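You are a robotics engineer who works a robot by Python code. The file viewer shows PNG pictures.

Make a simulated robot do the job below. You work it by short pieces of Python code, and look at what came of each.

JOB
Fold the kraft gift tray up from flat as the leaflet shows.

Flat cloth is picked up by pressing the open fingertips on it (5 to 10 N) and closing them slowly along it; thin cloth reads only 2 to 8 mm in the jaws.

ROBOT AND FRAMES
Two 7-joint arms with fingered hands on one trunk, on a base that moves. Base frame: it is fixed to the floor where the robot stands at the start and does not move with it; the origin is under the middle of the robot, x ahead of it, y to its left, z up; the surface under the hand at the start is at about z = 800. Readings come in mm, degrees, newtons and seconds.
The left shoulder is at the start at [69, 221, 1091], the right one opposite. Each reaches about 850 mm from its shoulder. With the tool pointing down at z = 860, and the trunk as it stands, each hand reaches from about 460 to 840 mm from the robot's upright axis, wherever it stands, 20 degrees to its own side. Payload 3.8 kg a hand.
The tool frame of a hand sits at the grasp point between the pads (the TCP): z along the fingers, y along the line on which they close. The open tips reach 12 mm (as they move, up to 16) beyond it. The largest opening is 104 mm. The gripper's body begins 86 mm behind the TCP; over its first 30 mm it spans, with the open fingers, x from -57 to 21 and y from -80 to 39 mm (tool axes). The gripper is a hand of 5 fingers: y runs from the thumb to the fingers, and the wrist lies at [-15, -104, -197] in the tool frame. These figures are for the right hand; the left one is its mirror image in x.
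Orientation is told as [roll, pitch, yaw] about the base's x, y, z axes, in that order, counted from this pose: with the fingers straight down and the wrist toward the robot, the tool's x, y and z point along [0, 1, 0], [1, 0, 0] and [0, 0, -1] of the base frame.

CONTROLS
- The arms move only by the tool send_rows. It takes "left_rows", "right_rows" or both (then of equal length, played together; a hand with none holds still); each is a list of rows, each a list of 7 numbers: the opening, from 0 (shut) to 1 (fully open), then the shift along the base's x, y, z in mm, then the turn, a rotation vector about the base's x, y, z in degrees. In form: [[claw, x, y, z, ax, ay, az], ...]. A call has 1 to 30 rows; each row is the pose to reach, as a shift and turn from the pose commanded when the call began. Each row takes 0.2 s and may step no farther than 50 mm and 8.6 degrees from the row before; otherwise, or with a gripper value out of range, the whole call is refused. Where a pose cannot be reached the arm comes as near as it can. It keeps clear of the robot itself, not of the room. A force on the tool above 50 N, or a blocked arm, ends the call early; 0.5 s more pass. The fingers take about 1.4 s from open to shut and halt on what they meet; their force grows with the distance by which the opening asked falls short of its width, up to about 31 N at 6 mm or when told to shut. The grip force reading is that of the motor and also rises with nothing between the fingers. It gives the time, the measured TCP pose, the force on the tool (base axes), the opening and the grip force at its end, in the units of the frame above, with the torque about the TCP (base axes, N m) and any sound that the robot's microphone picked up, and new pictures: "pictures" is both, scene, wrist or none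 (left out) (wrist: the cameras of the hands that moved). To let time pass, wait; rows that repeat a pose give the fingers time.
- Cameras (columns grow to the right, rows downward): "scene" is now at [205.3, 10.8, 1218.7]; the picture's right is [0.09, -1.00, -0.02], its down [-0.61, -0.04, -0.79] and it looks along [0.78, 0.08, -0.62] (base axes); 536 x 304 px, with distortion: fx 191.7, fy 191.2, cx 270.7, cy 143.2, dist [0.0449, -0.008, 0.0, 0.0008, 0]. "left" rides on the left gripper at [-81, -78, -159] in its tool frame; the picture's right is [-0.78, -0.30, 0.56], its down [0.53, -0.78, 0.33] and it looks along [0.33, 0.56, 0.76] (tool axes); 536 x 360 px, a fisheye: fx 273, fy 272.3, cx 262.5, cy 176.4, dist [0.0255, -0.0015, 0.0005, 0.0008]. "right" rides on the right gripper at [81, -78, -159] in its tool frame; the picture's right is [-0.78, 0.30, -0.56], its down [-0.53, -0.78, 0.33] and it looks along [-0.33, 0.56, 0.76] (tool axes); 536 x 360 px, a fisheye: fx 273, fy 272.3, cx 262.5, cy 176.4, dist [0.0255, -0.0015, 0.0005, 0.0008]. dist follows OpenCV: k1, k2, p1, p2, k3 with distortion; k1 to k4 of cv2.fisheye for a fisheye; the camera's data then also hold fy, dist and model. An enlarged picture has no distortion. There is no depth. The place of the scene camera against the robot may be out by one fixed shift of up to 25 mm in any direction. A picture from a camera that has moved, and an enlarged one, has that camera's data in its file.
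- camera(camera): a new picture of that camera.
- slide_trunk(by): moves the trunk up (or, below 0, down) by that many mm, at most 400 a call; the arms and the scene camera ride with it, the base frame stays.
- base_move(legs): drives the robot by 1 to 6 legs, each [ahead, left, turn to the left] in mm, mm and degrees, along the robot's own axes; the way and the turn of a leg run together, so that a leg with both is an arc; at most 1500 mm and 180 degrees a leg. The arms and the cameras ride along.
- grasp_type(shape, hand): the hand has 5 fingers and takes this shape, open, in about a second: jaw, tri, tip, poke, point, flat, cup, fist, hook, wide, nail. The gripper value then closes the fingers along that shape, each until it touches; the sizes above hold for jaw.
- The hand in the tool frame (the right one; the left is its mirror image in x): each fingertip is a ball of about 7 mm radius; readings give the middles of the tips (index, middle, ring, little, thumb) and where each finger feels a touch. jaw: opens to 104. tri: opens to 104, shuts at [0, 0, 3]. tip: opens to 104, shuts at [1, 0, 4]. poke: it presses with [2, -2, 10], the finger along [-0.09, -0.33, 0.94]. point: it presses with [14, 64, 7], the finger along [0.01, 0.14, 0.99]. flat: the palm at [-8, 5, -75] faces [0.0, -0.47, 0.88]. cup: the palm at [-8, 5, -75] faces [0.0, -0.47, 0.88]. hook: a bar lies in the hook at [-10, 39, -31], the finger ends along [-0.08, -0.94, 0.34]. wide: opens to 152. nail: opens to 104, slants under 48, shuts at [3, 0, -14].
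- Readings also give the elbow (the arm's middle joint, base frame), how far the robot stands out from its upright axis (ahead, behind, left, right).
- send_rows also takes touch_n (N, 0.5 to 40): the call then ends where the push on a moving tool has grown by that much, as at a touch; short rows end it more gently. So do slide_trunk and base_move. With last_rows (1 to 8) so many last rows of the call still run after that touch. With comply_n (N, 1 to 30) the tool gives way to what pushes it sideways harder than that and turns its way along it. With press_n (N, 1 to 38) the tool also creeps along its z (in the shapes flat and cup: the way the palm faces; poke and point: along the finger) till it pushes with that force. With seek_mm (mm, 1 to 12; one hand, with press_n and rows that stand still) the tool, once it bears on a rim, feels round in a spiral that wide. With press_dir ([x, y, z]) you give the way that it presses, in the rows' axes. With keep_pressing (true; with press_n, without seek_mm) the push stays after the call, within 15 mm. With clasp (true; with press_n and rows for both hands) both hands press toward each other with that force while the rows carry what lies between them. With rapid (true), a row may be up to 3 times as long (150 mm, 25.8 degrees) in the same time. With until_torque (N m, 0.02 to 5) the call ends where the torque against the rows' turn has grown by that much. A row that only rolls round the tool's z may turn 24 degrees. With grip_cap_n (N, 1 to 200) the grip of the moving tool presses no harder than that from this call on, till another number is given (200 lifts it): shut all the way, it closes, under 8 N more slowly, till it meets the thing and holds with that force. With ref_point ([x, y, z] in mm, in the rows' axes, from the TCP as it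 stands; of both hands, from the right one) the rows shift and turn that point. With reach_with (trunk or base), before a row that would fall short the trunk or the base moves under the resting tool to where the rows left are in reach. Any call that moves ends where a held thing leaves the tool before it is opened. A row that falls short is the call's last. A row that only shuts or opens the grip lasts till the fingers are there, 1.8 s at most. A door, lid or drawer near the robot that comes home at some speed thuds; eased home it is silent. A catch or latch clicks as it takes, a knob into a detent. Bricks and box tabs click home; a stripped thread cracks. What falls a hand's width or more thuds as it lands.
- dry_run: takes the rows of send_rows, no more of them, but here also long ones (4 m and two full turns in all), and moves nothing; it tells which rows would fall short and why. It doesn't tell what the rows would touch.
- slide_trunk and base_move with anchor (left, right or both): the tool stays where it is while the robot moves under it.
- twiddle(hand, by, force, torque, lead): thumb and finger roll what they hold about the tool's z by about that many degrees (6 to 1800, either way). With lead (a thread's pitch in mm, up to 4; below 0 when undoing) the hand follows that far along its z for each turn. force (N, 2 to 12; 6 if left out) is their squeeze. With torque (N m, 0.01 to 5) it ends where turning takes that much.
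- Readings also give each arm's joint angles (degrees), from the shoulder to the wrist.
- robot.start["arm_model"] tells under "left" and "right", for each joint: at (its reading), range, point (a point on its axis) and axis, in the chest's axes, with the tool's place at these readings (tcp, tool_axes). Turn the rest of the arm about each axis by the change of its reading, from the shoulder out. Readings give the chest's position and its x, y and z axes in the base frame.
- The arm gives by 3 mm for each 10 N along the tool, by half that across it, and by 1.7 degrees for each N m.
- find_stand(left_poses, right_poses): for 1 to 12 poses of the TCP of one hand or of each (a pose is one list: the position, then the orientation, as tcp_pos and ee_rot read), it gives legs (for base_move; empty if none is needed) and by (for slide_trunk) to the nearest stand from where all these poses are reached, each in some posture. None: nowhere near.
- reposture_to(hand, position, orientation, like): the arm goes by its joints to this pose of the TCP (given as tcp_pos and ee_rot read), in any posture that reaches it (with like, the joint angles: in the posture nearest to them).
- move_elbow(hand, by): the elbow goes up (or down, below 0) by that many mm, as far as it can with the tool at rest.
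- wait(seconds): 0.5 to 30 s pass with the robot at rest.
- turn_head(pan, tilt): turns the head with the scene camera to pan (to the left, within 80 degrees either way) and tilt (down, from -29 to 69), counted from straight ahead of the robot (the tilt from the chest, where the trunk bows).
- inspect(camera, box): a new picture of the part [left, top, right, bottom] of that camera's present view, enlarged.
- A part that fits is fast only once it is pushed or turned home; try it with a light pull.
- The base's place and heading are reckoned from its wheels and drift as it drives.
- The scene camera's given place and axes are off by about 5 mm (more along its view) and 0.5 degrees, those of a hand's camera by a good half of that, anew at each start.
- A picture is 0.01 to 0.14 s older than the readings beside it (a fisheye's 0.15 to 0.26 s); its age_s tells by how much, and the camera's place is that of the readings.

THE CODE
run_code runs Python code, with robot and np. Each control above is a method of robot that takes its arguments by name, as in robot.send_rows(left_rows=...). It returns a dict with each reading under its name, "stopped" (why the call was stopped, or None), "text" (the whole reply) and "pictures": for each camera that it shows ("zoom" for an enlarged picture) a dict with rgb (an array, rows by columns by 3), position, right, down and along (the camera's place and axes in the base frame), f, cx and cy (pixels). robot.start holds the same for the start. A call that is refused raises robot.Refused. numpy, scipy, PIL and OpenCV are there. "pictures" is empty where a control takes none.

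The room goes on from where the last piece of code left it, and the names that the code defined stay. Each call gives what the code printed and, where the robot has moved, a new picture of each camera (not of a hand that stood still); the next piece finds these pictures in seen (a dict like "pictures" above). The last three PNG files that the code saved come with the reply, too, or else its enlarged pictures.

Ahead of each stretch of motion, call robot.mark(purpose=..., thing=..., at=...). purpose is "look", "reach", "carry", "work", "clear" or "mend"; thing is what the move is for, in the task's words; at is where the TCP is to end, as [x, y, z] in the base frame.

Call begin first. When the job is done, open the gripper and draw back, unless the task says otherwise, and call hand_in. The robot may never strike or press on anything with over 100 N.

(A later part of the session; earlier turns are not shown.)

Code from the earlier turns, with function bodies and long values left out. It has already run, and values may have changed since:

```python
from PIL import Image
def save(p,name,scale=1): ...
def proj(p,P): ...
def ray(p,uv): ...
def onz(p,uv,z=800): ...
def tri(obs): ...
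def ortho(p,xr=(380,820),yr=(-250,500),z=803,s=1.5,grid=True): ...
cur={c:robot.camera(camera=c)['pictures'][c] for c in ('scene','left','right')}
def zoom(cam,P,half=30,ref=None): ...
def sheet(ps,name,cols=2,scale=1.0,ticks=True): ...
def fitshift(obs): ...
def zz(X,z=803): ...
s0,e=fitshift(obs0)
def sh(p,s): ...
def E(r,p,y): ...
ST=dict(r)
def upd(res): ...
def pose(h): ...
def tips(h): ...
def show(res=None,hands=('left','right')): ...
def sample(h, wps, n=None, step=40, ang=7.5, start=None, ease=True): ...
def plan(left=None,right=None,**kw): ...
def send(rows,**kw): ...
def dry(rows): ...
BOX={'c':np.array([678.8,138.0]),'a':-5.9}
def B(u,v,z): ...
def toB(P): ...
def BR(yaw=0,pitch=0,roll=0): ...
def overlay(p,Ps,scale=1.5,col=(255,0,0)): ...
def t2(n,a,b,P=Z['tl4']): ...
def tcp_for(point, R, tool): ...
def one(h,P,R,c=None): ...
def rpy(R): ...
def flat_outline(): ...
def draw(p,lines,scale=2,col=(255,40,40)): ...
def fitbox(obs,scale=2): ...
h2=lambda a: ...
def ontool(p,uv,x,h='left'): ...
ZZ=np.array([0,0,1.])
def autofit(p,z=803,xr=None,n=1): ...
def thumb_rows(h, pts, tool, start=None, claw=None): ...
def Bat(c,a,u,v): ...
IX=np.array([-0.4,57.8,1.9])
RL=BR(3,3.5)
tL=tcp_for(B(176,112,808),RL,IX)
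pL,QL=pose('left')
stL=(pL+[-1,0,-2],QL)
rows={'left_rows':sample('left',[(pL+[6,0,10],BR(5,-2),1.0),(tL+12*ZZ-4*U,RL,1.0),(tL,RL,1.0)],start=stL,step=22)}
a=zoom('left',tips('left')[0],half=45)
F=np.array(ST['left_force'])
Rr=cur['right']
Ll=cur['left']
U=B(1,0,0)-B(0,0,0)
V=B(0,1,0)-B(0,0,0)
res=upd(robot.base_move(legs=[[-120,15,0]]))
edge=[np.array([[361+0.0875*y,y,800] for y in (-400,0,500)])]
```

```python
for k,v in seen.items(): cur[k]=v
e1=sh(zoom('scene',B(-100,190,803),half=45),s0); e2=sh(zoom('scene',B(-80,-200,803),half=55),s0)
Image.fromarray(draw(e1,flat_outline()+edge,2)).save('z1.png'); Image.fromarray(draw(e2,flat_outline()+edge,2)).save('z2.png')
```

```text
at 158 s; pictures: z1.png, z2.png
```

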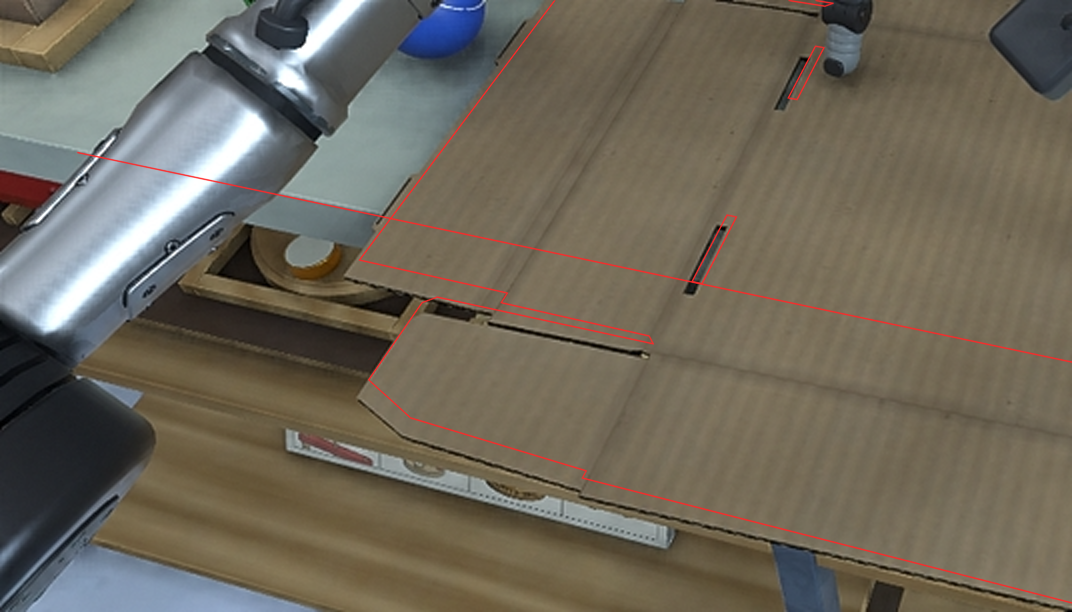

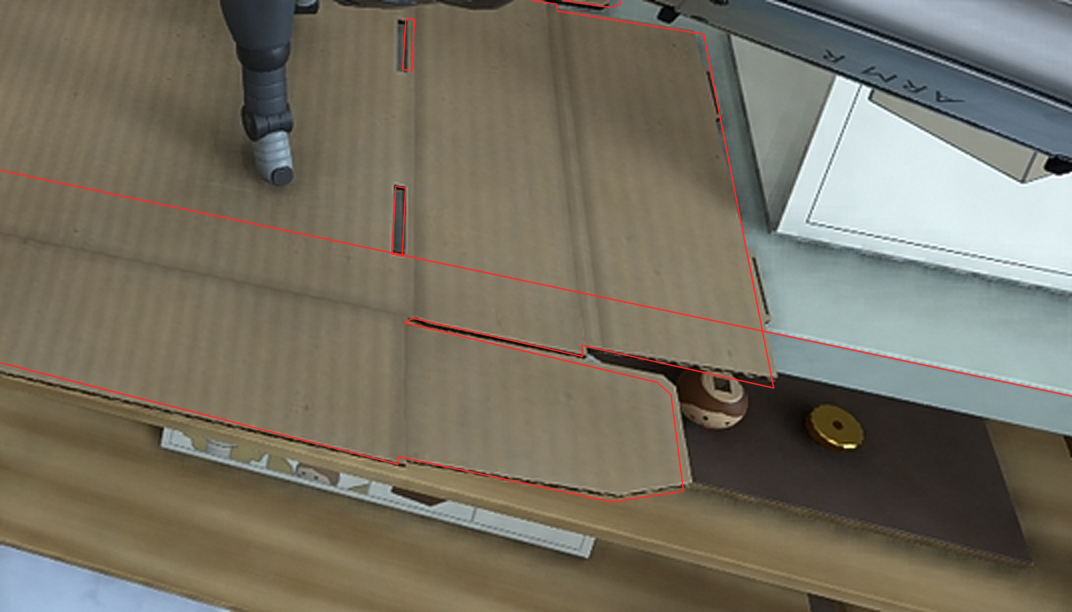

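```python
fitbox([(e1,(649,355),(-105,136)),(e1,(684,293),(-73,133.7)),(e1,(776,109),(36.5,133.7)),(e1,(343,277),(-97,269)),(e2,(408,320),(-105,-136)),(e2,(392,254),(-73,-129.5)),(e2,(398,71),(36.5,-129.5))])
U=B(1,0,0)-B(0,0,0); V=B(0,1,0)-B(0,0,0)
print('table edge in box frame',toB(onz(e1,h2((330,208)),800)),toB(onz(e2,h2((900,358)),800)))
HK=np.array([-2,-27,-15.]); HI=np.array([-2.7,26.3,-13.6])
Rh=BR(-12,-30)
pL,QL=pose('left'); pR,QR=pose('right')
stL=(pL+[0,0,-2],QL); stR=(pR+[0,0,-4],E(0,-3.9,18.9))
wL=[(pL+[-6,0,22],BR(-3,0),0.95),(tcp_for(B(-60,112,850),BR(-8,-14),HK),BR(-8,-14),0.5),(tcp_for(B(-178,108,822),BR(-12,-27),HK),BR(-12,-27),0.36),(tcp_for(B(-182,108,789),Rh,HK),Rh,0.36)]
wR=[(pR+[0,0,16],BR(23,-3),0.97),(B(8,-45,826),BR(25,0),0.74),(B(8,-45,817),BR(25,0),0.72)]
n=max(len(sample('left',wL,start=stL)),len(sample('right',wR,start=stR,step=20)))
rows={'left_rows':sample('left',wL,n=n,start=stL),'right_rows':sample('right',wR,n=n,start=stR,step=20)}
d=dry(rows)
```

```text
{'c': array([434.2,  65.8]), 'a': np.float64(-3.8171012402359397)} [[-1.2, 0.3], [-0.3, -0.5], [1.8, -0.1], [-0.1, -1.7], [-1.7, 0.9], [-0.1, 0.5], [1.6, 0.6]]
table edge in box frame [-62.4 299.6 800. ] [ -73.1 -318.6  800. ]
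rows [10, 10] left hand would fall short: row 8, 9, 10 (row 8: joint 4 at its end (1 is at the shoulder); short by 33.0 mm and 4.0 degrees; the last pose is in reach with the trunk moved by 50.0 mm; with reach_with the robot looks for a place from which the rows are in reach)
left fingertips at the last pose, as now bent (base frame): [[339.0, 167.0, 819.0], [266.0, 196.0, 830.0], [264.0, 214.0, 835.0], [263.0, 226.0, 840.0], [241.0, 195.0, 760.0]]
right fingertips at the last pose, as now bent (base frame): [[494.0, 42.0, 818.0], [440.0, 11.0, 867.0], [443.0, -5.0, 876.0], [446.0, -16.0, 882.0], [377.0, -5.0, 824.0]]
at 160 s; pictures: scene
```

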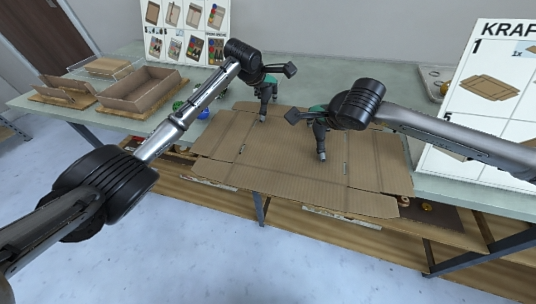

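```python
def wallpt(th,r=48,off=10.5,su=-1,v=108):
    t=np.radians(th); return B(su*(104.5+r*np.cos(t)+off*np.sin(t)),v,803+r*np.sin(t)-off*np.cos(t))
Rh=BR(-36,-30)
wL=[(pL+[-6,0,22],BR(-6,0),0.95),(tcp_for(B(-60,108,852),BR(-22,-14),HK),BR(-22,-14),0.5),(tcp_for(B(-172,104,824),BR(-35,-27),HK),BR(-35,-27),0.36),(tcp_for(B(-179,102,790),Rh,HK),Rh,0.36)]
n=max(len(sample('left',wL,start=stL)),len(sample('right',wR,start=stR,step=20)))+1
rows={'left_rows':sample('left',wL,n=n,start=stL),'right_rows':sample('right',wR,n=n,start=stR,step=20)}
d=dry(rows)
arc=[(B(-179,102,790),Rh),(B(-153,100,789),Rh)]+[(wallpt(th,v=100),BR(-36+th*0.1,-30+th*0.14)) for th in range(0,121,15)]
d2=dry({'left_rows':thumb_rows('left',arc,HK,claw=0.36)})
if d['text'].startswith('every') and d2['text'].startswith('every'):
    robot.mark(purpose='reach',thing='near long wall (left hand), tray floor (right hand)',at=wL[-1][0].tolist())
    send(rows)
    print(toB(tips('left'))[[0,4]],toB(tips('right'))[[0,4]])
```

```text
rows [11, 11] every row is in reach
left fingertips at the last pose, as now bent (base frame): [[326.0, 130.0, 820.0], [271.0, 187.0, 831.0], [277.0, 204.0, 836.0], [281.0, 215.0, 841.0], [248.0, 195.0, 761.0]]
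right fingertips at the last pose, as now bent (base frame): [[494.0, 42.0, 818.0], [440.0, 11.0, 867.0], [443.0, -5.0, 876.0], [446.0, -16.0, 882.0], [377.0, -5.0, 824.0]]
rows [11] every row is in reach
left fingertips at the last pose, as now bent (base frame): [[428.0, 135.0, 853.0], [369.0, 175.0, 886.0], [372.0, 192.0, 893.0], [376.0, 203.0, 899.0], [328.0, 188.0, 826.0]]
stopped: None | t 166.5
   left joints allow a turn about the tool's z of: [10.0, -20.0]
   right joints allow a turn about the tool's z of: [130.0, -30.0]
left [287.9, 164.2, 791.4] [0.0, -30.1, -39.8] F [-0.1, 1.5, 0.3] T [0.03, -0.01, 0.0] w 37.8 gf 0.1 elb [-111.1, 494.5, 961.5] q [-24.2, 60.9, 1.0, 138.5, 43.5, -17.9, 2.7]
right [440.3, 21.1, 819.9] [0.1, 0.6, 21.1] F [0.0, 0.4, 0.6] T [0.0, 0.02, 0.0] w 73.1 gf 0.0 elb [200.3, -323.8, 999.5] q [80.6, 29.5, -77.7, 100.5, -135.3, 70.2, -129.1]
[[-141.5   77.6  815.8]
 [-178.1  105.4  790.5]] [[ 47.9 -26.7 815.5]
 [-29.6 -62.4 817. ]]
at 167 s; pictures: scene, right, left
```

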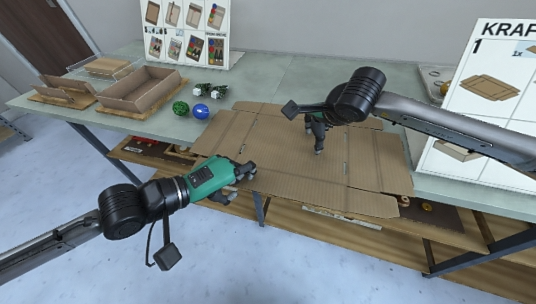

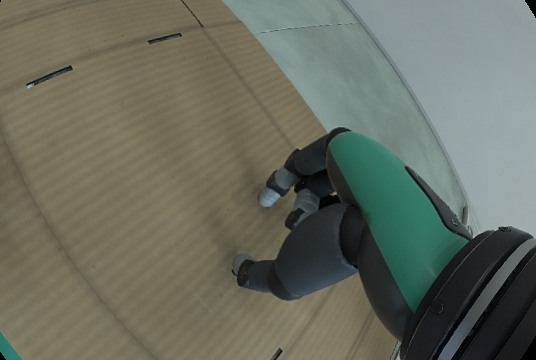

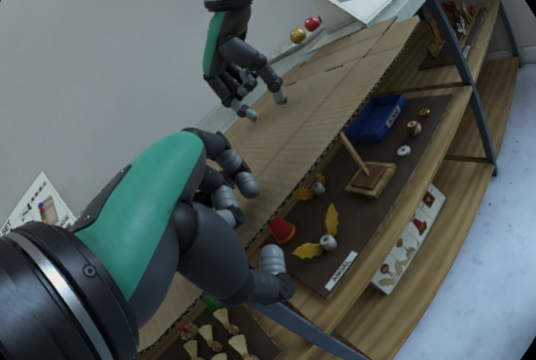

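```python
robot.mark(purpose='work',thing='tray floor (hold it down)',at=B(8,-45,812).tolist())
res=send({'right_rows':[[0.72,0,0,-z,0,0,0] for z in (4,7,8,8,8,8)]},press_n=22,keep_pressing=True)
stR_cmd=None
arc=[(B(-168,103,789),Rh),(B(-157,101,789),Rh),(B(-153.5,100,792),Rh)]+[(wallpt(th,v=100),BR(-36+th*0.1,-30+th*0.14)) for th in (9,20,32,45,45,45,45)]
robot.mark(purpose='work',thing='near long wall (fold it up)',at=tcp_for(*arc[-1],HK).tolist())
res=send({'left_rows':thumb_rows('left',arc,HK,claw=0.36)},pictures='both')
F=np.array(ST['left_force']); print(F@U,F@V,F[2], toB(tips('left'))[[0,4]])
```

```text
stopped: None | t 168.2
   right_touch: [[3.6, 48.1, 11.1], -, -, -, [3.3, -52.0, 12.1]]
   right joints allow a turn about the tool's z of: [130.0, -30.0]
left [285.2, 162.9, 793.2] [0.1, -30.2, -39.8] F [-0.5, 0.1, -0.1] T [-0.02, 0.03, -0.03] w 37.8 gf 0.2 elb [-107.8, 492.6, 959.1] q [-24.2, 60.8, 1.0, 138.4, 43.5, -17.9, 2.7]
right [438.8, 22.0, 814.0] [0.3, -0.2, 21.0] F [-1.8, -3.0, 21.9] T [0.04, 0.08, -0.09] w 71.6 gf 0.1 elb [203.0, -324.5, 997.3] q [79.9, 29.4, -78.1, 100.1, -136.6, 68.9, -128.7]
stopped: None | t 170.7
   left_touch: [-, -, -, -, [-1.0, -22.1, -17.9]]
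   right_touch: [[4.0, 37.3, 12.2], -, -, -, [5.1, -40.9, 11.2]]
   left joints allow a turn about the tool's z of: [220.0, -20.0]
left [322.8, 160.3, 824.1] [-0.2, -24.0, -35.4] F [-0.9, 1.8, -8.1] T [-0.16, -0.19, -0.02] w 41.0 gf 0.0 elb [-65.7, 477.3, 926.0] q [-3.8, 56.5, -6.2, 138.9, 41.5, -39.3, 11.4]
right [439.9, 23.1, 815.3] [0.2, -0.5, 21.3] F [-0.9, -1.3, 20.7] T [0.06, 0.0, 0.02] w 71.4 gf 0.3 elb [199.8, -324.9, 996.7] q [80.0, 29.6, -78.1, 100.4, -136.7, 68.7, -128.8]
-1.0178325641339825 1.7360924144147731 -8.1 [[-103.5   75.6  846.7]
 [-143.8   99.6  827.3]]
at 171 s; pictures: scene, right, left
```

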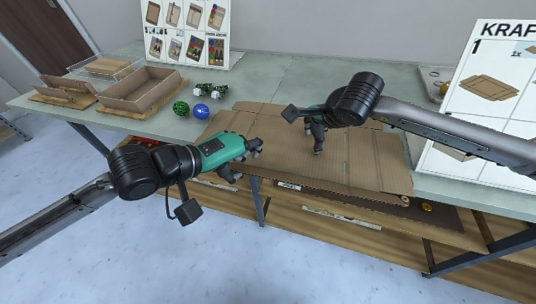

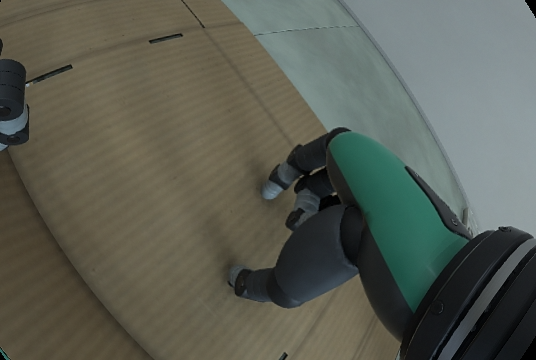

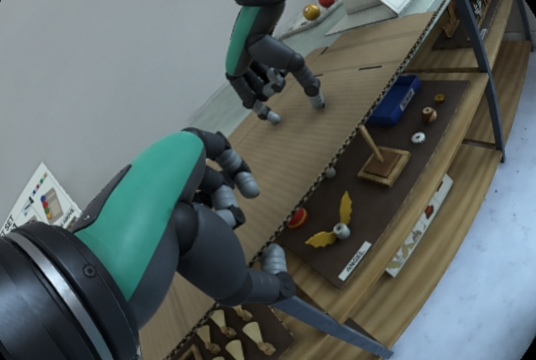

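```python
robot.mark(purpose='work',thing='near long wall (fold it up)',at=tcp_for(wallpt(118,v=100),BR(-24,-13),HK).tolist())
res=send({'right_rows':[[0.72,0,0,0,0,0,0]]*3},press_n=33,keep_pressing=True)
def HRn(th): return BR(-36+th*0.1,-30+th*0.14)
st=(tcp_for(wallpt(45,v=100),HRn(45),HK)+[-2.7,-1.3,1.8],HRn(45))
arc=[(wallpt(th,v=100),HRn(th)) for th in (56,68,80,92,104,114,120,120,120)]
res=send({'left_rows':thumb_rows('left',arc,HK,claw=0.36,start=st)},pictures='both')
F=np.array(ST['left_force']); print(F@U,F@V,F[2], toB(tips('left'))[[0,4]])
```

```text
stopped: None | t 171.7
   left_touch: [-, -, -, -, [-2.5, -22.0, -19.0]]
   right_touch: [[3.4, 38.3, 12.0], -, -, -, [3.9, -43.1, 10.6]]
   right joints allow a turn about the tool's z of: [130.0, -30.0]
left [321.1, 158.9, 826.2] [-0.2, -24.0, -35.4] F [-0.8, 1.5, -6.0] T [-0.11, -0.12, -0.01] w 40.9 gf 0.0 elb [-65.7, 477.3, 926.0] q [-3.7, 56.6, -6.2, 138.9, 41.5, -39.4, 11.4]
right [440.7, 22.7, 814.3] [0.3, -0.6, 21.2] F [0.5, -0.6, 33.6] T [0.08, 0.2, -0.08] w 71.4 gf 0.4 elb [198.6, -321.8, 995.5] q [79.9, 29.4, -78.2, 100.0, -136.8, 68.4, -128.8]
stopped: None | t 173.6
   left_touch: [-, -, -, -, [-0.8, -21.5, -7.6]]
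   right_touch: [[2.9, 38.6, 12.4], -, -, -, [4.0, -41.6, 10.9]]
   left joints allow a turn about the tool's z of: [210.0, -100.0]
left [380.0, 158.0, 841.3] [0.0, -13.8, -27.9] F [-6.0, -0.5, -0.7] T [0.03, -0.03, 0.05] w 40.5 gf 0.0 elb [24.7, 445.1, 899.9] q [24.9, 47.4, -21.1, 129.3, 39.6, -64.0, 17.7]
right [440.2, 22.5, 814.3] [0.3, -0.6, 21.2] F [0.6, -0.7, 31.6] T [0.01, 0.32, -0.08] w 71.4 gf 0.7 elb [198.6, -321.8, 995.5] q [79.9, 29.3, -78.2, 99.9, -136.7, 68.5, -128.8]
-5.953404000189977 -0.8983211065779457 -0.7 [[-41.5  77.5 860.4]
 [-89.9  96.1 851.1]]
at 174 s; pictures: scene, left
```

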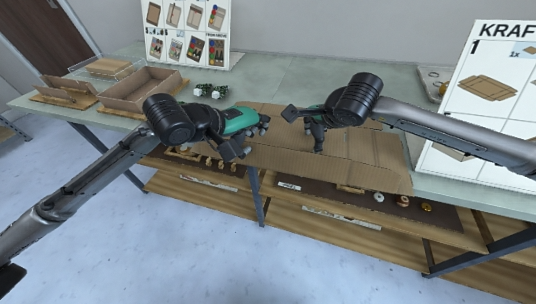

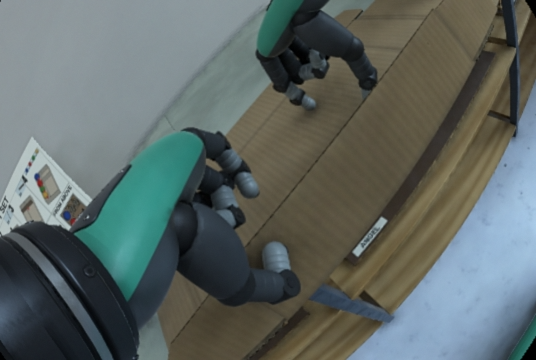

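```python
ANG={'N':115,'F':0,'NL':0,'NR':0,'FL':0,'FR':0,'L':[0,0,0],'R':[0,0,0]}
def wallP(su,th,h,v,out=0):   # point on a long wall: h from the crease, 'out' below the inner face
    t=np.radians(th); return np.array([su*(104.5+h*np.cos(t)+out*np.sin(t)),v,803+h*np.sin(t)-out*np.cos(t)])
def earP(su,sv,th,ph,s,h,out=0):
    t=np.radians(th); f=np.radians(ph)
    n=np.array([-su*np.sin(t),0,np.cos(t)]); e=np.array([0,sv,0.])
    return wallP(su,th,h,sv*135.5)+s*(np.cos(f)*e+np.sin(f)*n)-out*(np.cos(f)*n-np.sin(f)*e)
def endP(sv,a,d,u,out=0):  # d along outer wall(63), strip(7), inner wall(60)
    p=np.array([139.,803.]); tot=0; rem=d
    for ai,Li in zip(a,(63,7,1e9)):
        tot+=np.radians(ai); s=min(rem,Li); p=p+s*np.array([np.cos(tot),np.sin(tot)]); rem-=s
        if rem<=0: break
    p=p+out*np.array([np.sin(tot),-np.cos(tot)])
    return np.array([u,sv*p[0],p[1]])
def model():
    L=[[(u,v,803) for u,v in ((104.5,136),(104.5,-136),(-104.5,-136),(-104.5,136),(104.5,136))]]
    for su,n in ((-1,'N'),(1,'F')):
        th=ANG[n]; L.append([wallP(su,th,h,v) for h,v in ((0,136),(60.5,136),(60.5,-136),(0,-136))])
        for sv,m in ((1,'L'),(-1,'R')):
            L.append([earP(su,sv,th,ANG[n+m],s,h) for s,h in ((0,58),(72,54.3),(97,43.5),(97,5.5),(93,1.5),(0,1))])
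            L.append([(su*u,sv*v,803) for u,v in ((73,129.5),(73,133.7),(36.5,133.7),(36.5,129.5),(73,129.5))])
    for sv,m in ((1,'L'),(-1,'R')):
        a=ANG[m]
        L.append([endP(sv,a,d,u) for d,u in ((0,103),(63,103),(63,-103),(0,-103))])
        L.append([endP(sv,a,d,u) for d,u in ((63,98),(70,98),(130,98),(130,-98),(70,-98),(63,-98))])
    return [np.array([B(*p) for p in l]) for l in L]
def views(name='v.png',cams=('scene','left','right'),P=None,half={'scene':75,'left':150,'right':150}):
    for c_ in cams: cur[c_]=robot.camera(camera=c_)['pictures'][c_]
    out={}
    for i,c_ in enumerate(cams):
        if c_=='scene': p=sh(zoom('scene',B(0,0,830) if P is None else P,half=half['scene']),s0)
        else: p=cur[c_]
        out[c_]=p; Image.fromarray(draw(p,model(),2)).save(f'v{i}.png')
    return out
robot.mark(purpose='clear',thing='near long wall',at=tcp_for(wallpt(72,v=100),HRn(110),HK).tolist())
st=(tcp_for(wallpt(120,v=100),HRn(120),HK)+[-2.7,-1.3,1.8],HRn(120))
arc=[(wallpt(th,v=100),HRn(115)) for th in (108,94,80,70)]
res=send({'left_rows':thumb_rows('left',arc,HK,claw=0.36,start=st)})
print(toB(tips('left'))[[0,4]])
ANG['N']=90; W_=views()
```

```text
stopped: None | t 175.7
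   left_touch: [-, -, -, -, [0.1, -21.6, -15.6]]
   right_touch: [[2.5, 38.7, 12.0], -, -, -, [3.7, -42.1, 10.3]]
   left joints allow a turn about the tool's z of: [210.0, -100.0]
left [343.8, 165.1, 831.6] [0.2, -13.8, -28.5] F [-2.6, 0.3, 0.8] T [0.03, 0.01, 0.04] w 39.9 gf 0.1 elb [-12.9, 462.4, 909.2] q [14.6, 52.4, -16.1, 136.0, 38.5, -60.3, 19.9]
right [440.3, 22.5, 814.3] [0.3, -0.6, 21.2] F [-0.8, -2.3, 32.2] T [0.02, 0.28, -0.07] w 71.3 gf 0.2 elb [198.6, -321.8, 995.5] q [79.9, 29.4, -78.2, 99.9, -136.7, 68.5, -128.8]
[[ -78.2   81.9  850.7]
 [-125.9  102.7  838.9]]
at 176 s; pictures: scene, left, v0.png, v1.png, v2.png
```

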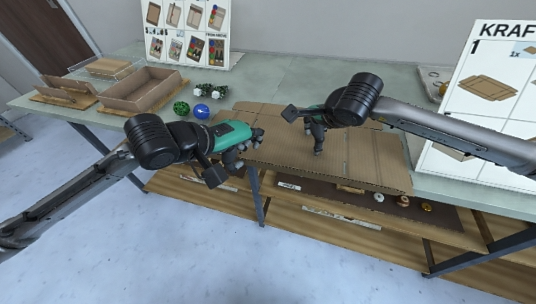

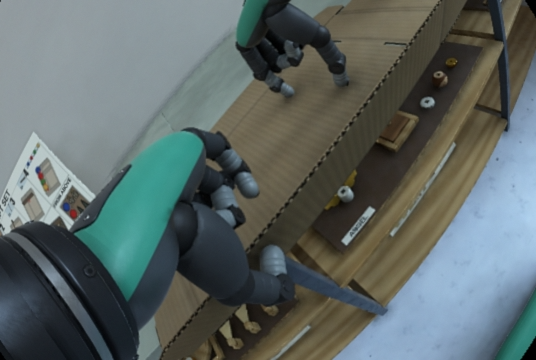

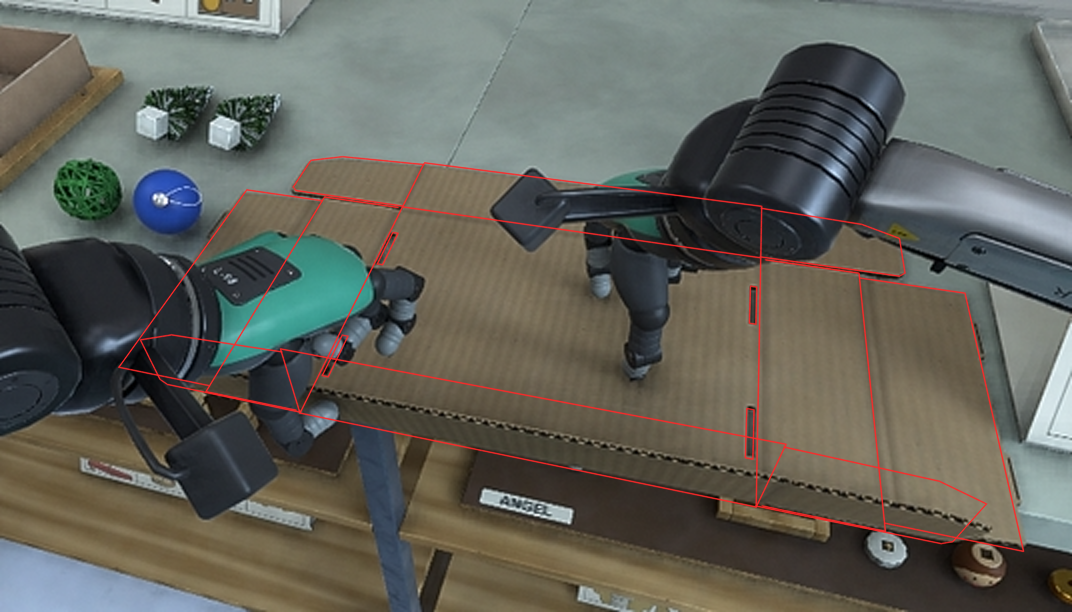

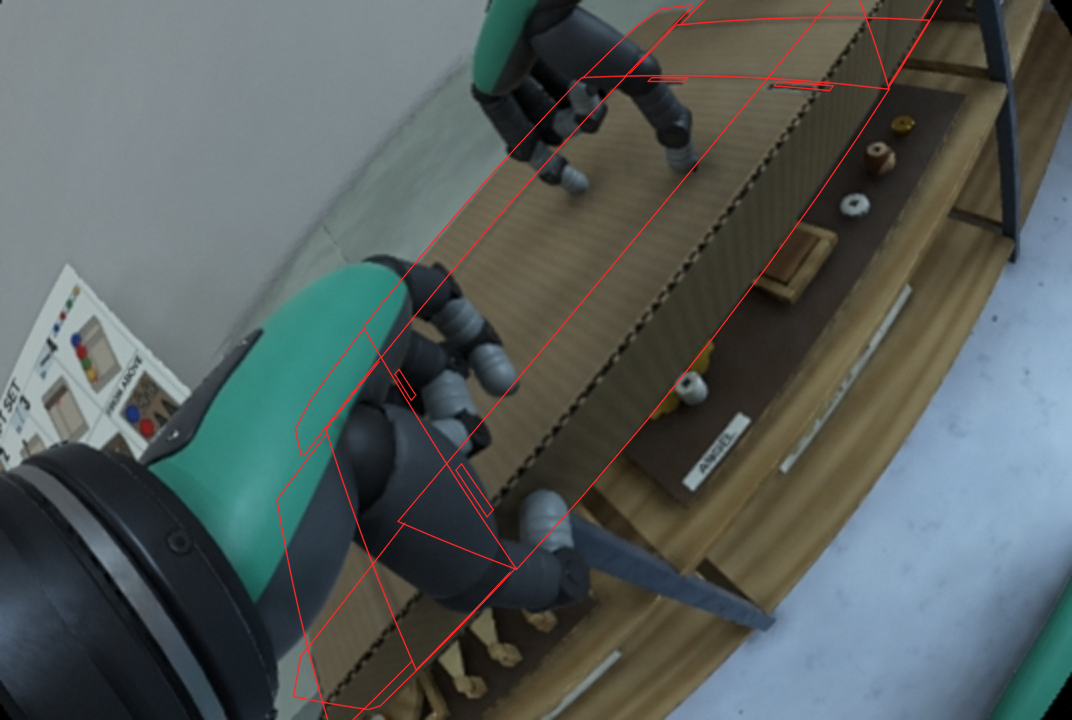

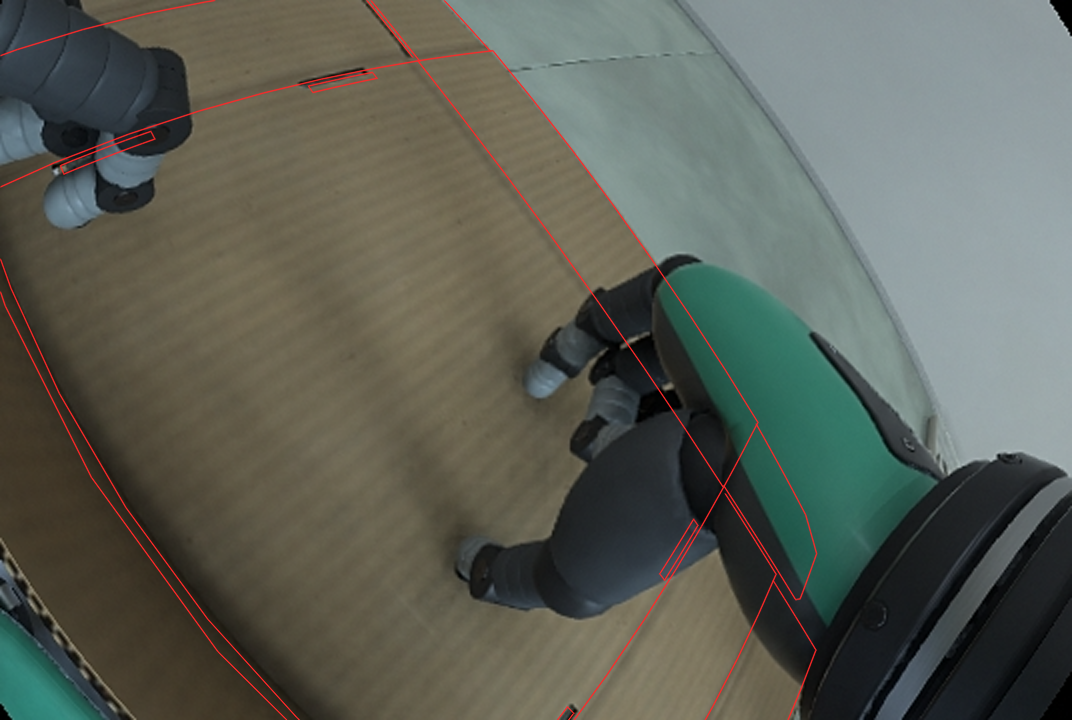

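```python
OFFL=np.array([-2.7,-1.3,1.8])
def Lstart(P,R,tool=HK): return (tcp_for(P,R,tool)+OFFL,R)
robot.mark(purpose='clear',thing='near long wall',at=tcp_for(wallpt(42,v=100),HRn(70),HK).tolist())
arc=[(wallpt(th,v=100),HRn(t2)) for th,t2 in ((60,100),(50,85),(42,70),(42,70),(42,70),(42,70))]
res=send({'left_rows':thumb_rows('left',arc,HK,claw=0.36,start=Lstart(wallpt(70,v=100),HRn(115)))})
F=np.array(ST['left_force']); print(F@U,F@V,F[2], toB(tips('left'))[[0,4]])
ANG['N']=55; W_=views(cams=('scene','left'))
```

```text
stopped: None | t 177.0
   right_touch: [[2.9, 39.4, 12.9], -, -, -, [2.8, -42.0, 10.7]]
   left joints allow a turn about the tool's z of: [220.0, -110.0]
left [329.6, 164.5, 814.5] [-0.1, -20.0, -32.8] F [-0.2, -0.2, -0.1] T [-0.03, 0.0, 0.0] w 37.7 gf 0.0 elb [-49.1, 475.2, 922.4] q [1.8, 56.2, -10.7, 137.1, 38.8, -44.7, 15.5]
right [440.4, 22.5, 814.3] [0.3, -0.6, 21.2] F [-0.5, -1.0, 31.7] T [0.03, 0.27, -0.02] w 71.3 gf 1.2 elb [198.6, -321.8, 995.5] q [79.9, 29.4, -78.2, 100.0, -136.7, 68.5, -128.8]
-0.18624198573824063 -0.21287067141407479 -0.1 [[ -95.1   80.1  835.8]
 [-137.3  105.4  818.6]]
at 177 s; pictures: scene, left, v0.png, v1.png
```

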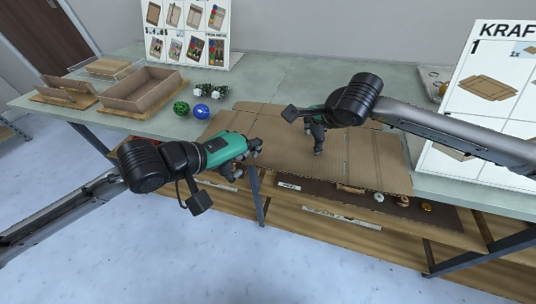

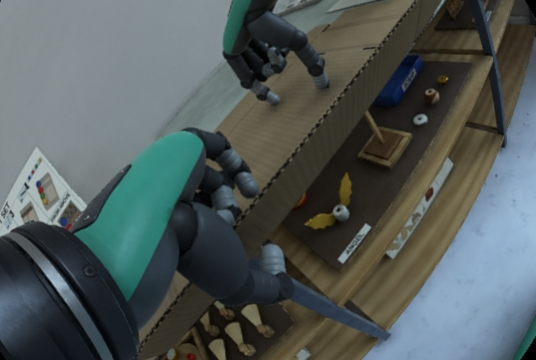

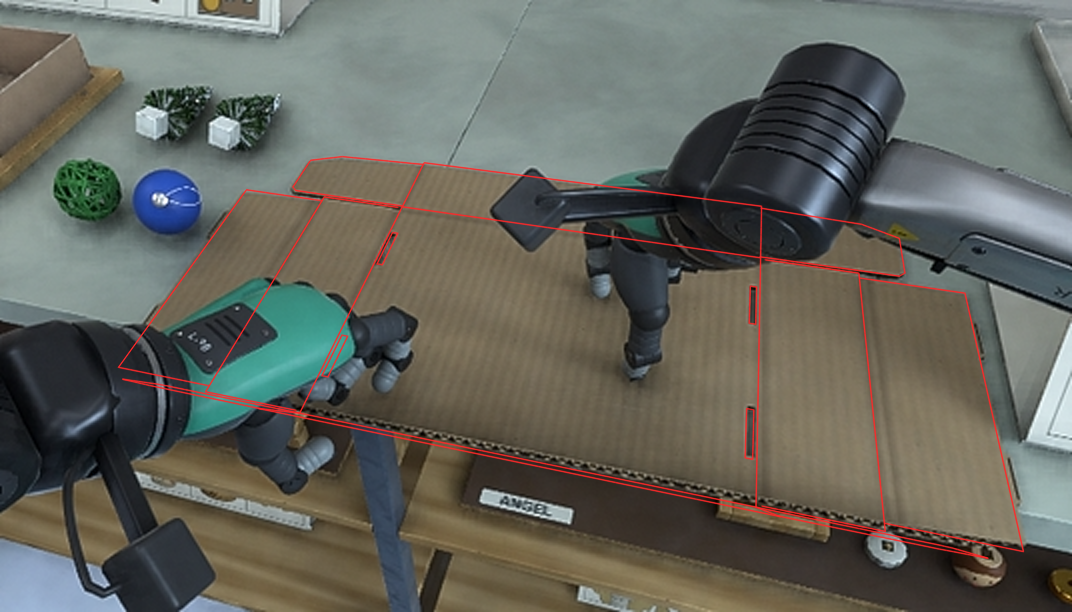

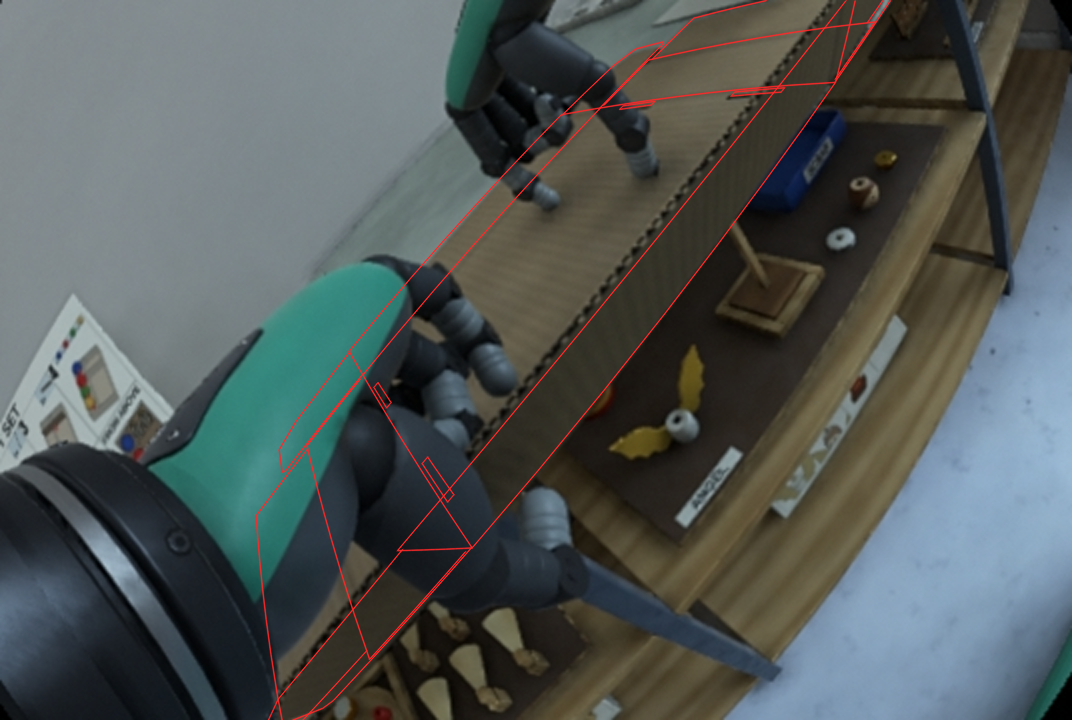

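```python
def HRn(th): return BR(-36+min(th,120)*0.1,-30+min(th,120)*0.14)
arc=[(wallpt(th,v=100,r=r_),HRn(max(th,75))) for th,r_ in ((55,45),(72,48),(90,48),(106,48),(120,48),(132,47),(142,46),(149,46),(152,46),(152,46),(152,46),(152,46),(152,46),(152,46),(152,46))]
robot.mark(purpose='work',thing='near long wall (crease it so that it stays up)',at=tcp_for(*arc[-1],HK).tolist())
rows={'left_rows':thumb_rows('left',arc,HK,claw=0.36)}; dry(rows)
res=send(rows,pictures='both')
F=np.array(ST['left_force']); print(F@U,F@V,F[2], toB(tips('left'))[[0,4]])
ANG['N']=148; W_=views(cams=('scene','right'))
```

```text
rows [15] every row is in reach
left fingertips at the last pose, as now bent (base frame): [[419.0, 146.0, 847.0], [391.0, 173.0, 872.0], [395.0, 189.0, 879.0], [398.0, 201.0, 886.0], [373.0, 171.0, 836.0]]
stopped: None | t 180.1
   left_touch: [-, -, -, -, [1.7, -21.6, -8.2]]
   right_touch: [[3.9, 40.2, 12.1], -, -, -, [4.2, -41.4, 11.3]]
   left joints allow a turn about the tool's z of: [200.0, -100.0]
left [397.7, 157.1, 832.3] [0.1, -13.1, -28.0] F [-10.0, 2.0, 8.2] T [0.1, 0.1, 0.08] w 39.9 gf 0.2 elb [37.1, 436.1, 896.6] q [28.4, 45.8, -24.0, 124.7, 39.7, -63.1, 16.3]
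right [439.1, 21.7, 814.4] [0.2, -0.5, 21.2] F [0.9, -1.6, 32.5] T [-0.06, 0.35, -0.11] w 71.4 gf 0.3 elb [201.1, -320.0, 999.4] q [79.9, 29.2, -78.2, 99.7, -136.7, 68.6, -128.8]
-10.11095985718714 1.3298461438656375 8.2 [[-23.6  77.6 851.1]
 [-69.7 100.2 841.9]]
at 180 s; pictures: scene, left, v0.png, v1.png
```

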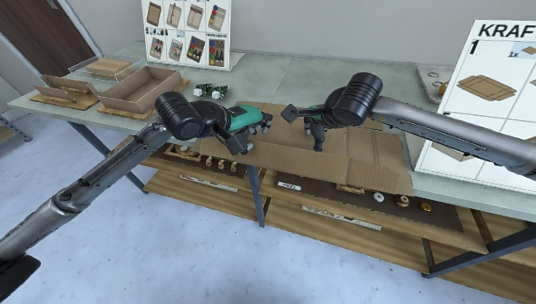

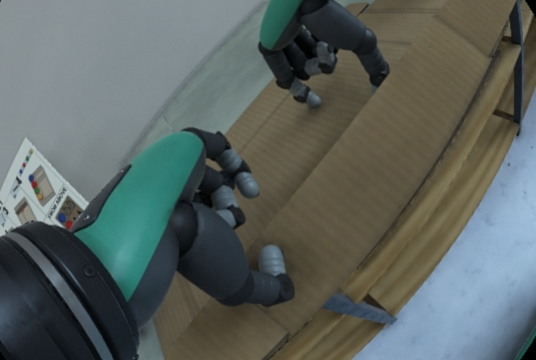

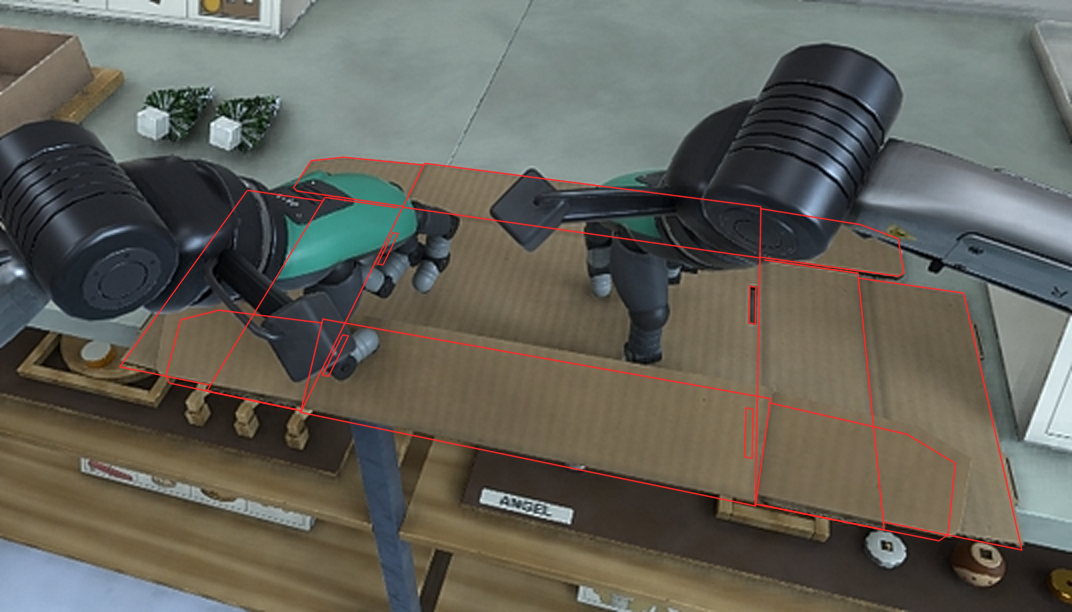

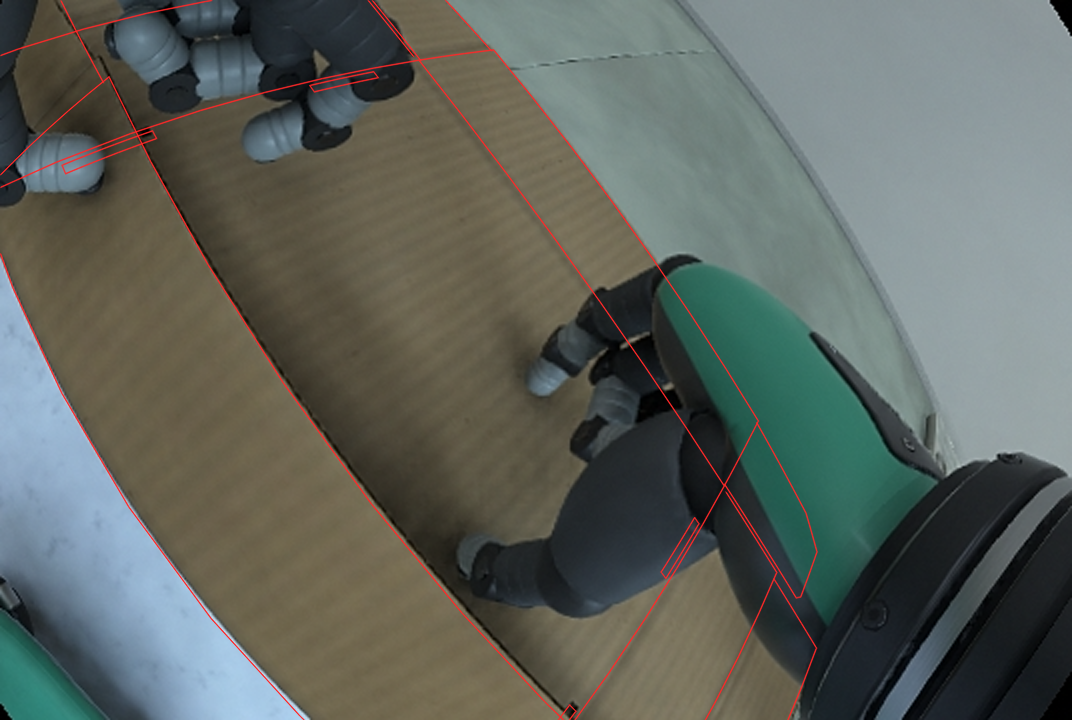

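```python
st=(tcp_for(wallpt(152,v=100,r=46),HRn(152),HK),HRn(152))
arc=[(wallpt(th,v=100,r=r_),HRn(120)) for th,r_ in ((142,46),(126,47),(108,48),(90,48),(74,50),(62,52))]
robot.mark(purpose='clear',thing='near long wall',at=tcp_for(*arc[-1],HK).tolist())
res=send({'left_rows':thumb_rows('left',arc,HK,claw=0.36,start=st)})
F=np.array(ST['left_force']); print(F@U,F@V,F[2], toB(tips('left'))[[0,4]])
ANG['N']=85; W_=views(cams=('scene','left'))
```

```text
stopped: None | t 181.8
   right_touch: [[3.1, 38.8, 12.1], -, -, -, [3.6, -41.8, 11.8]]
   left joints allow a turn about the tool's z of: [220.0, -90.0]
left [331.1, 163.6, 836.3] [0.1, -13.4, -28.0] F [-1.4, 0.1, 0.3] T [-0.01, -0.01, -0.01] w 37.9 gf 0.1 elb [-14.9, 465.0, 915.2] q [13.7, 54.2, -15.8, 138.9, 37.9, -61.4, 22.8]
right [440.6, 22.5, 813.6] [0.3, -0.7, 21.2] F [-0.8, -1.7, 34.0] T [-0.01, 0.28, -0.1] w 71.4 gf 0.6 elb [201.4, -326.1, 995.3] q [79.9, 29.3, -78.2, 99.9, -136.8, 68.4, -128.8]
-1.4035514714520727 0.006577764422648627 0.3 [[ -90.6   79.7  855.2]
 [-135.8  101.2  844.8]]
at 182 s; pictures: scene, left, v0.png, v1.png
```

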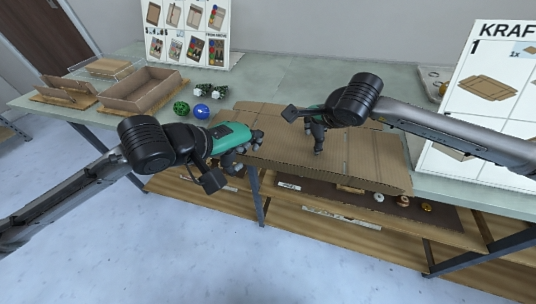

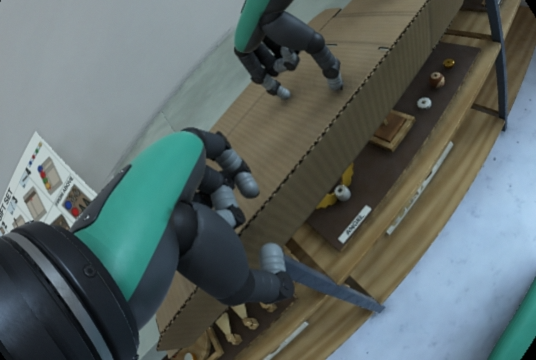

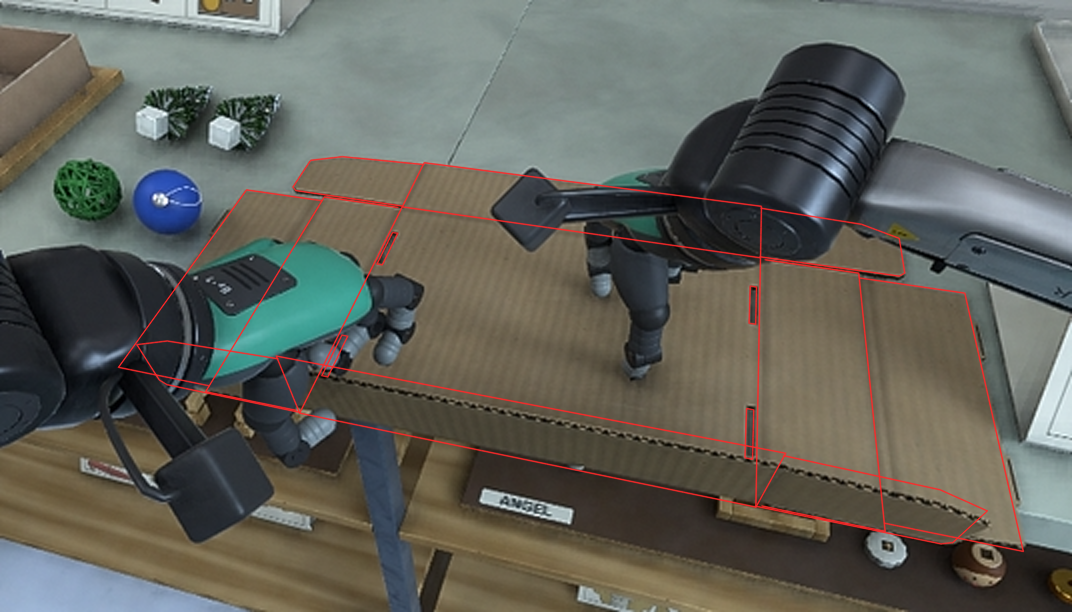

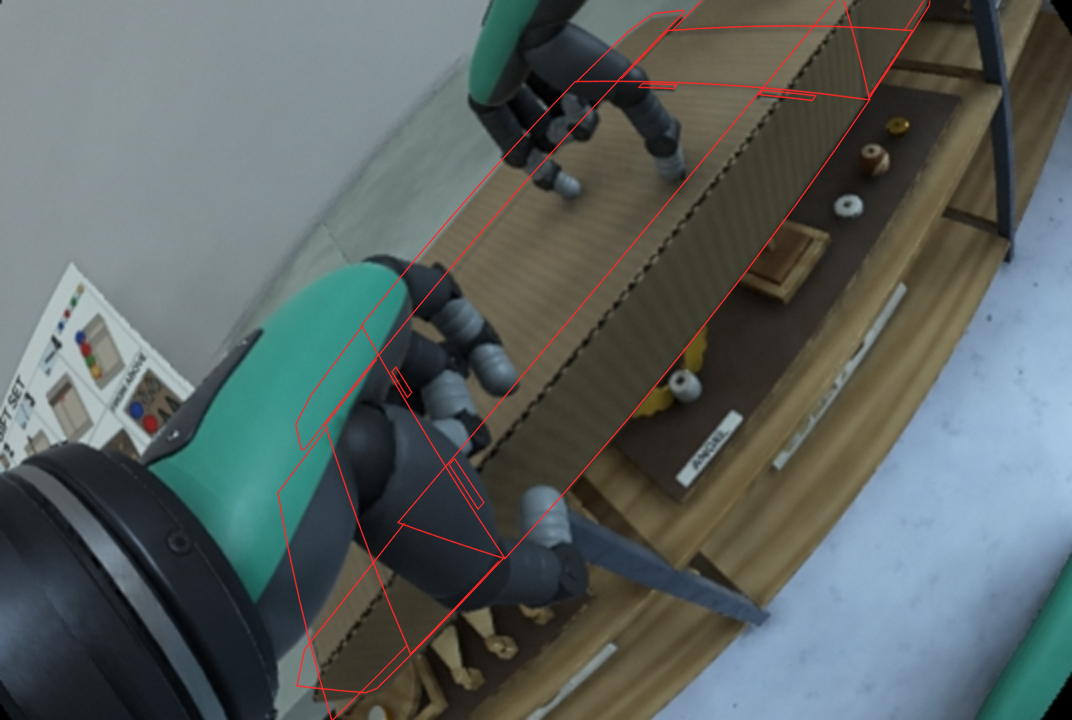

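```python
ANG['N']=77
NP=np.array([-3,0,-14.])
Rp=BR(-10,-13); Pp=B(*wallP(-1,77,49,100,1.5))
IX7=np.array([0.2,41,4.5]); Rf=BR(8,16)
pR,QR=pose('right'); stR=(pR+[0,1,-17],E(0.1,0.6,21.1))
wR=[(pR+[2,-2,14],BR(24,1),0.72),(tcp_for(B(140,-92,838),BR(12,12),IX7),BR(12,12),0.7),(tcp_for(B(181,-98,814),Rf,IX7),Rf,0.7)]
wL=[(tcp_for(Pp,Rp,NP),Rp,0.3)]
n=len(sample('right',wR,start=stR,step=30))
rows={'left_rows':sample('left',wL,n=n),'right_rows':sample('right',wR,n=n,start=stR,step=30)}
d=dry(rows)
if d['text'].startswith('every'):
    robot.mark(purpose='reach',thing='far long wall (right hand), near long wall (left hand)',at=wR[-1][0].tolist())
    send(rows,pictures='both'); print(toB(tips('left'))[[0,4]],toB(tips('right'))[[0,4]],ST['right_fingertips'])
    W_=views()
```

```text
rows [8, 8] every row is in reach
left fingertips at the last pose, as now bent (base frame): [[349.0, 168.0, 857.0], [316.0, 187.0, 883.0], [315.0, 204.0, 890.0], [316.0, 216.0, 896.0], [300.0, 181.0, 847.0]]
right fingertips at the last pose, as now bent (base frame): [[602.0, -47.0, 813.0], [580.0, -58.0, 874.0], [580.0, -74.0, 883.0], [581.0, -85.0, 889.0], [531.0, -53.0, 834.0]]
stopped: None | t 184.6
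   left joints allow a turn about the tool's z of: [240.0, -80.0]
   right joints allow a turn about the tool's z of: [40.0, -10.0]
left [328.4, 174.3, 837.8] [-0.5, -13.0, -13.5] F [0.6, -0.8, -0.8] T [0.02, 0.01, -0.01] w 31.7 gf 0.1 elb [-17.8, 453.9, 894.4] q [12.1, 49.1, -16.8, 143.2, 22.7, -72.6, 36.5]
right [570.7, -51.1, 825.9] [-0.1, 15.9, 4.5] F [-0.6, 0.5, -0.5] T [0.04, 0.03, 0.01] w 72.7 gf 0.0 elb [236.7, -231.1, 1043.5] q [90.4, 10.5, -74.0, 46.8, -118.4, 73.9, -148.9]
[[ -94.2   96.4  857.3]
 [-138.5  104.1  846.7]] [[ 183.4 -101.8  809.9]
 [ 101.3 -113.8  836.1]] [[0.0, 42.7, 4.5], [-8.9, -2.9, -46.5], [-24.8, -7.0, -56.0], [-36.2, -8.1, -61.7], [0.0, -44.2, 2.0]]
at 185 s; pictures: scene, right, left, v0.png, v1.png, v2.png
```

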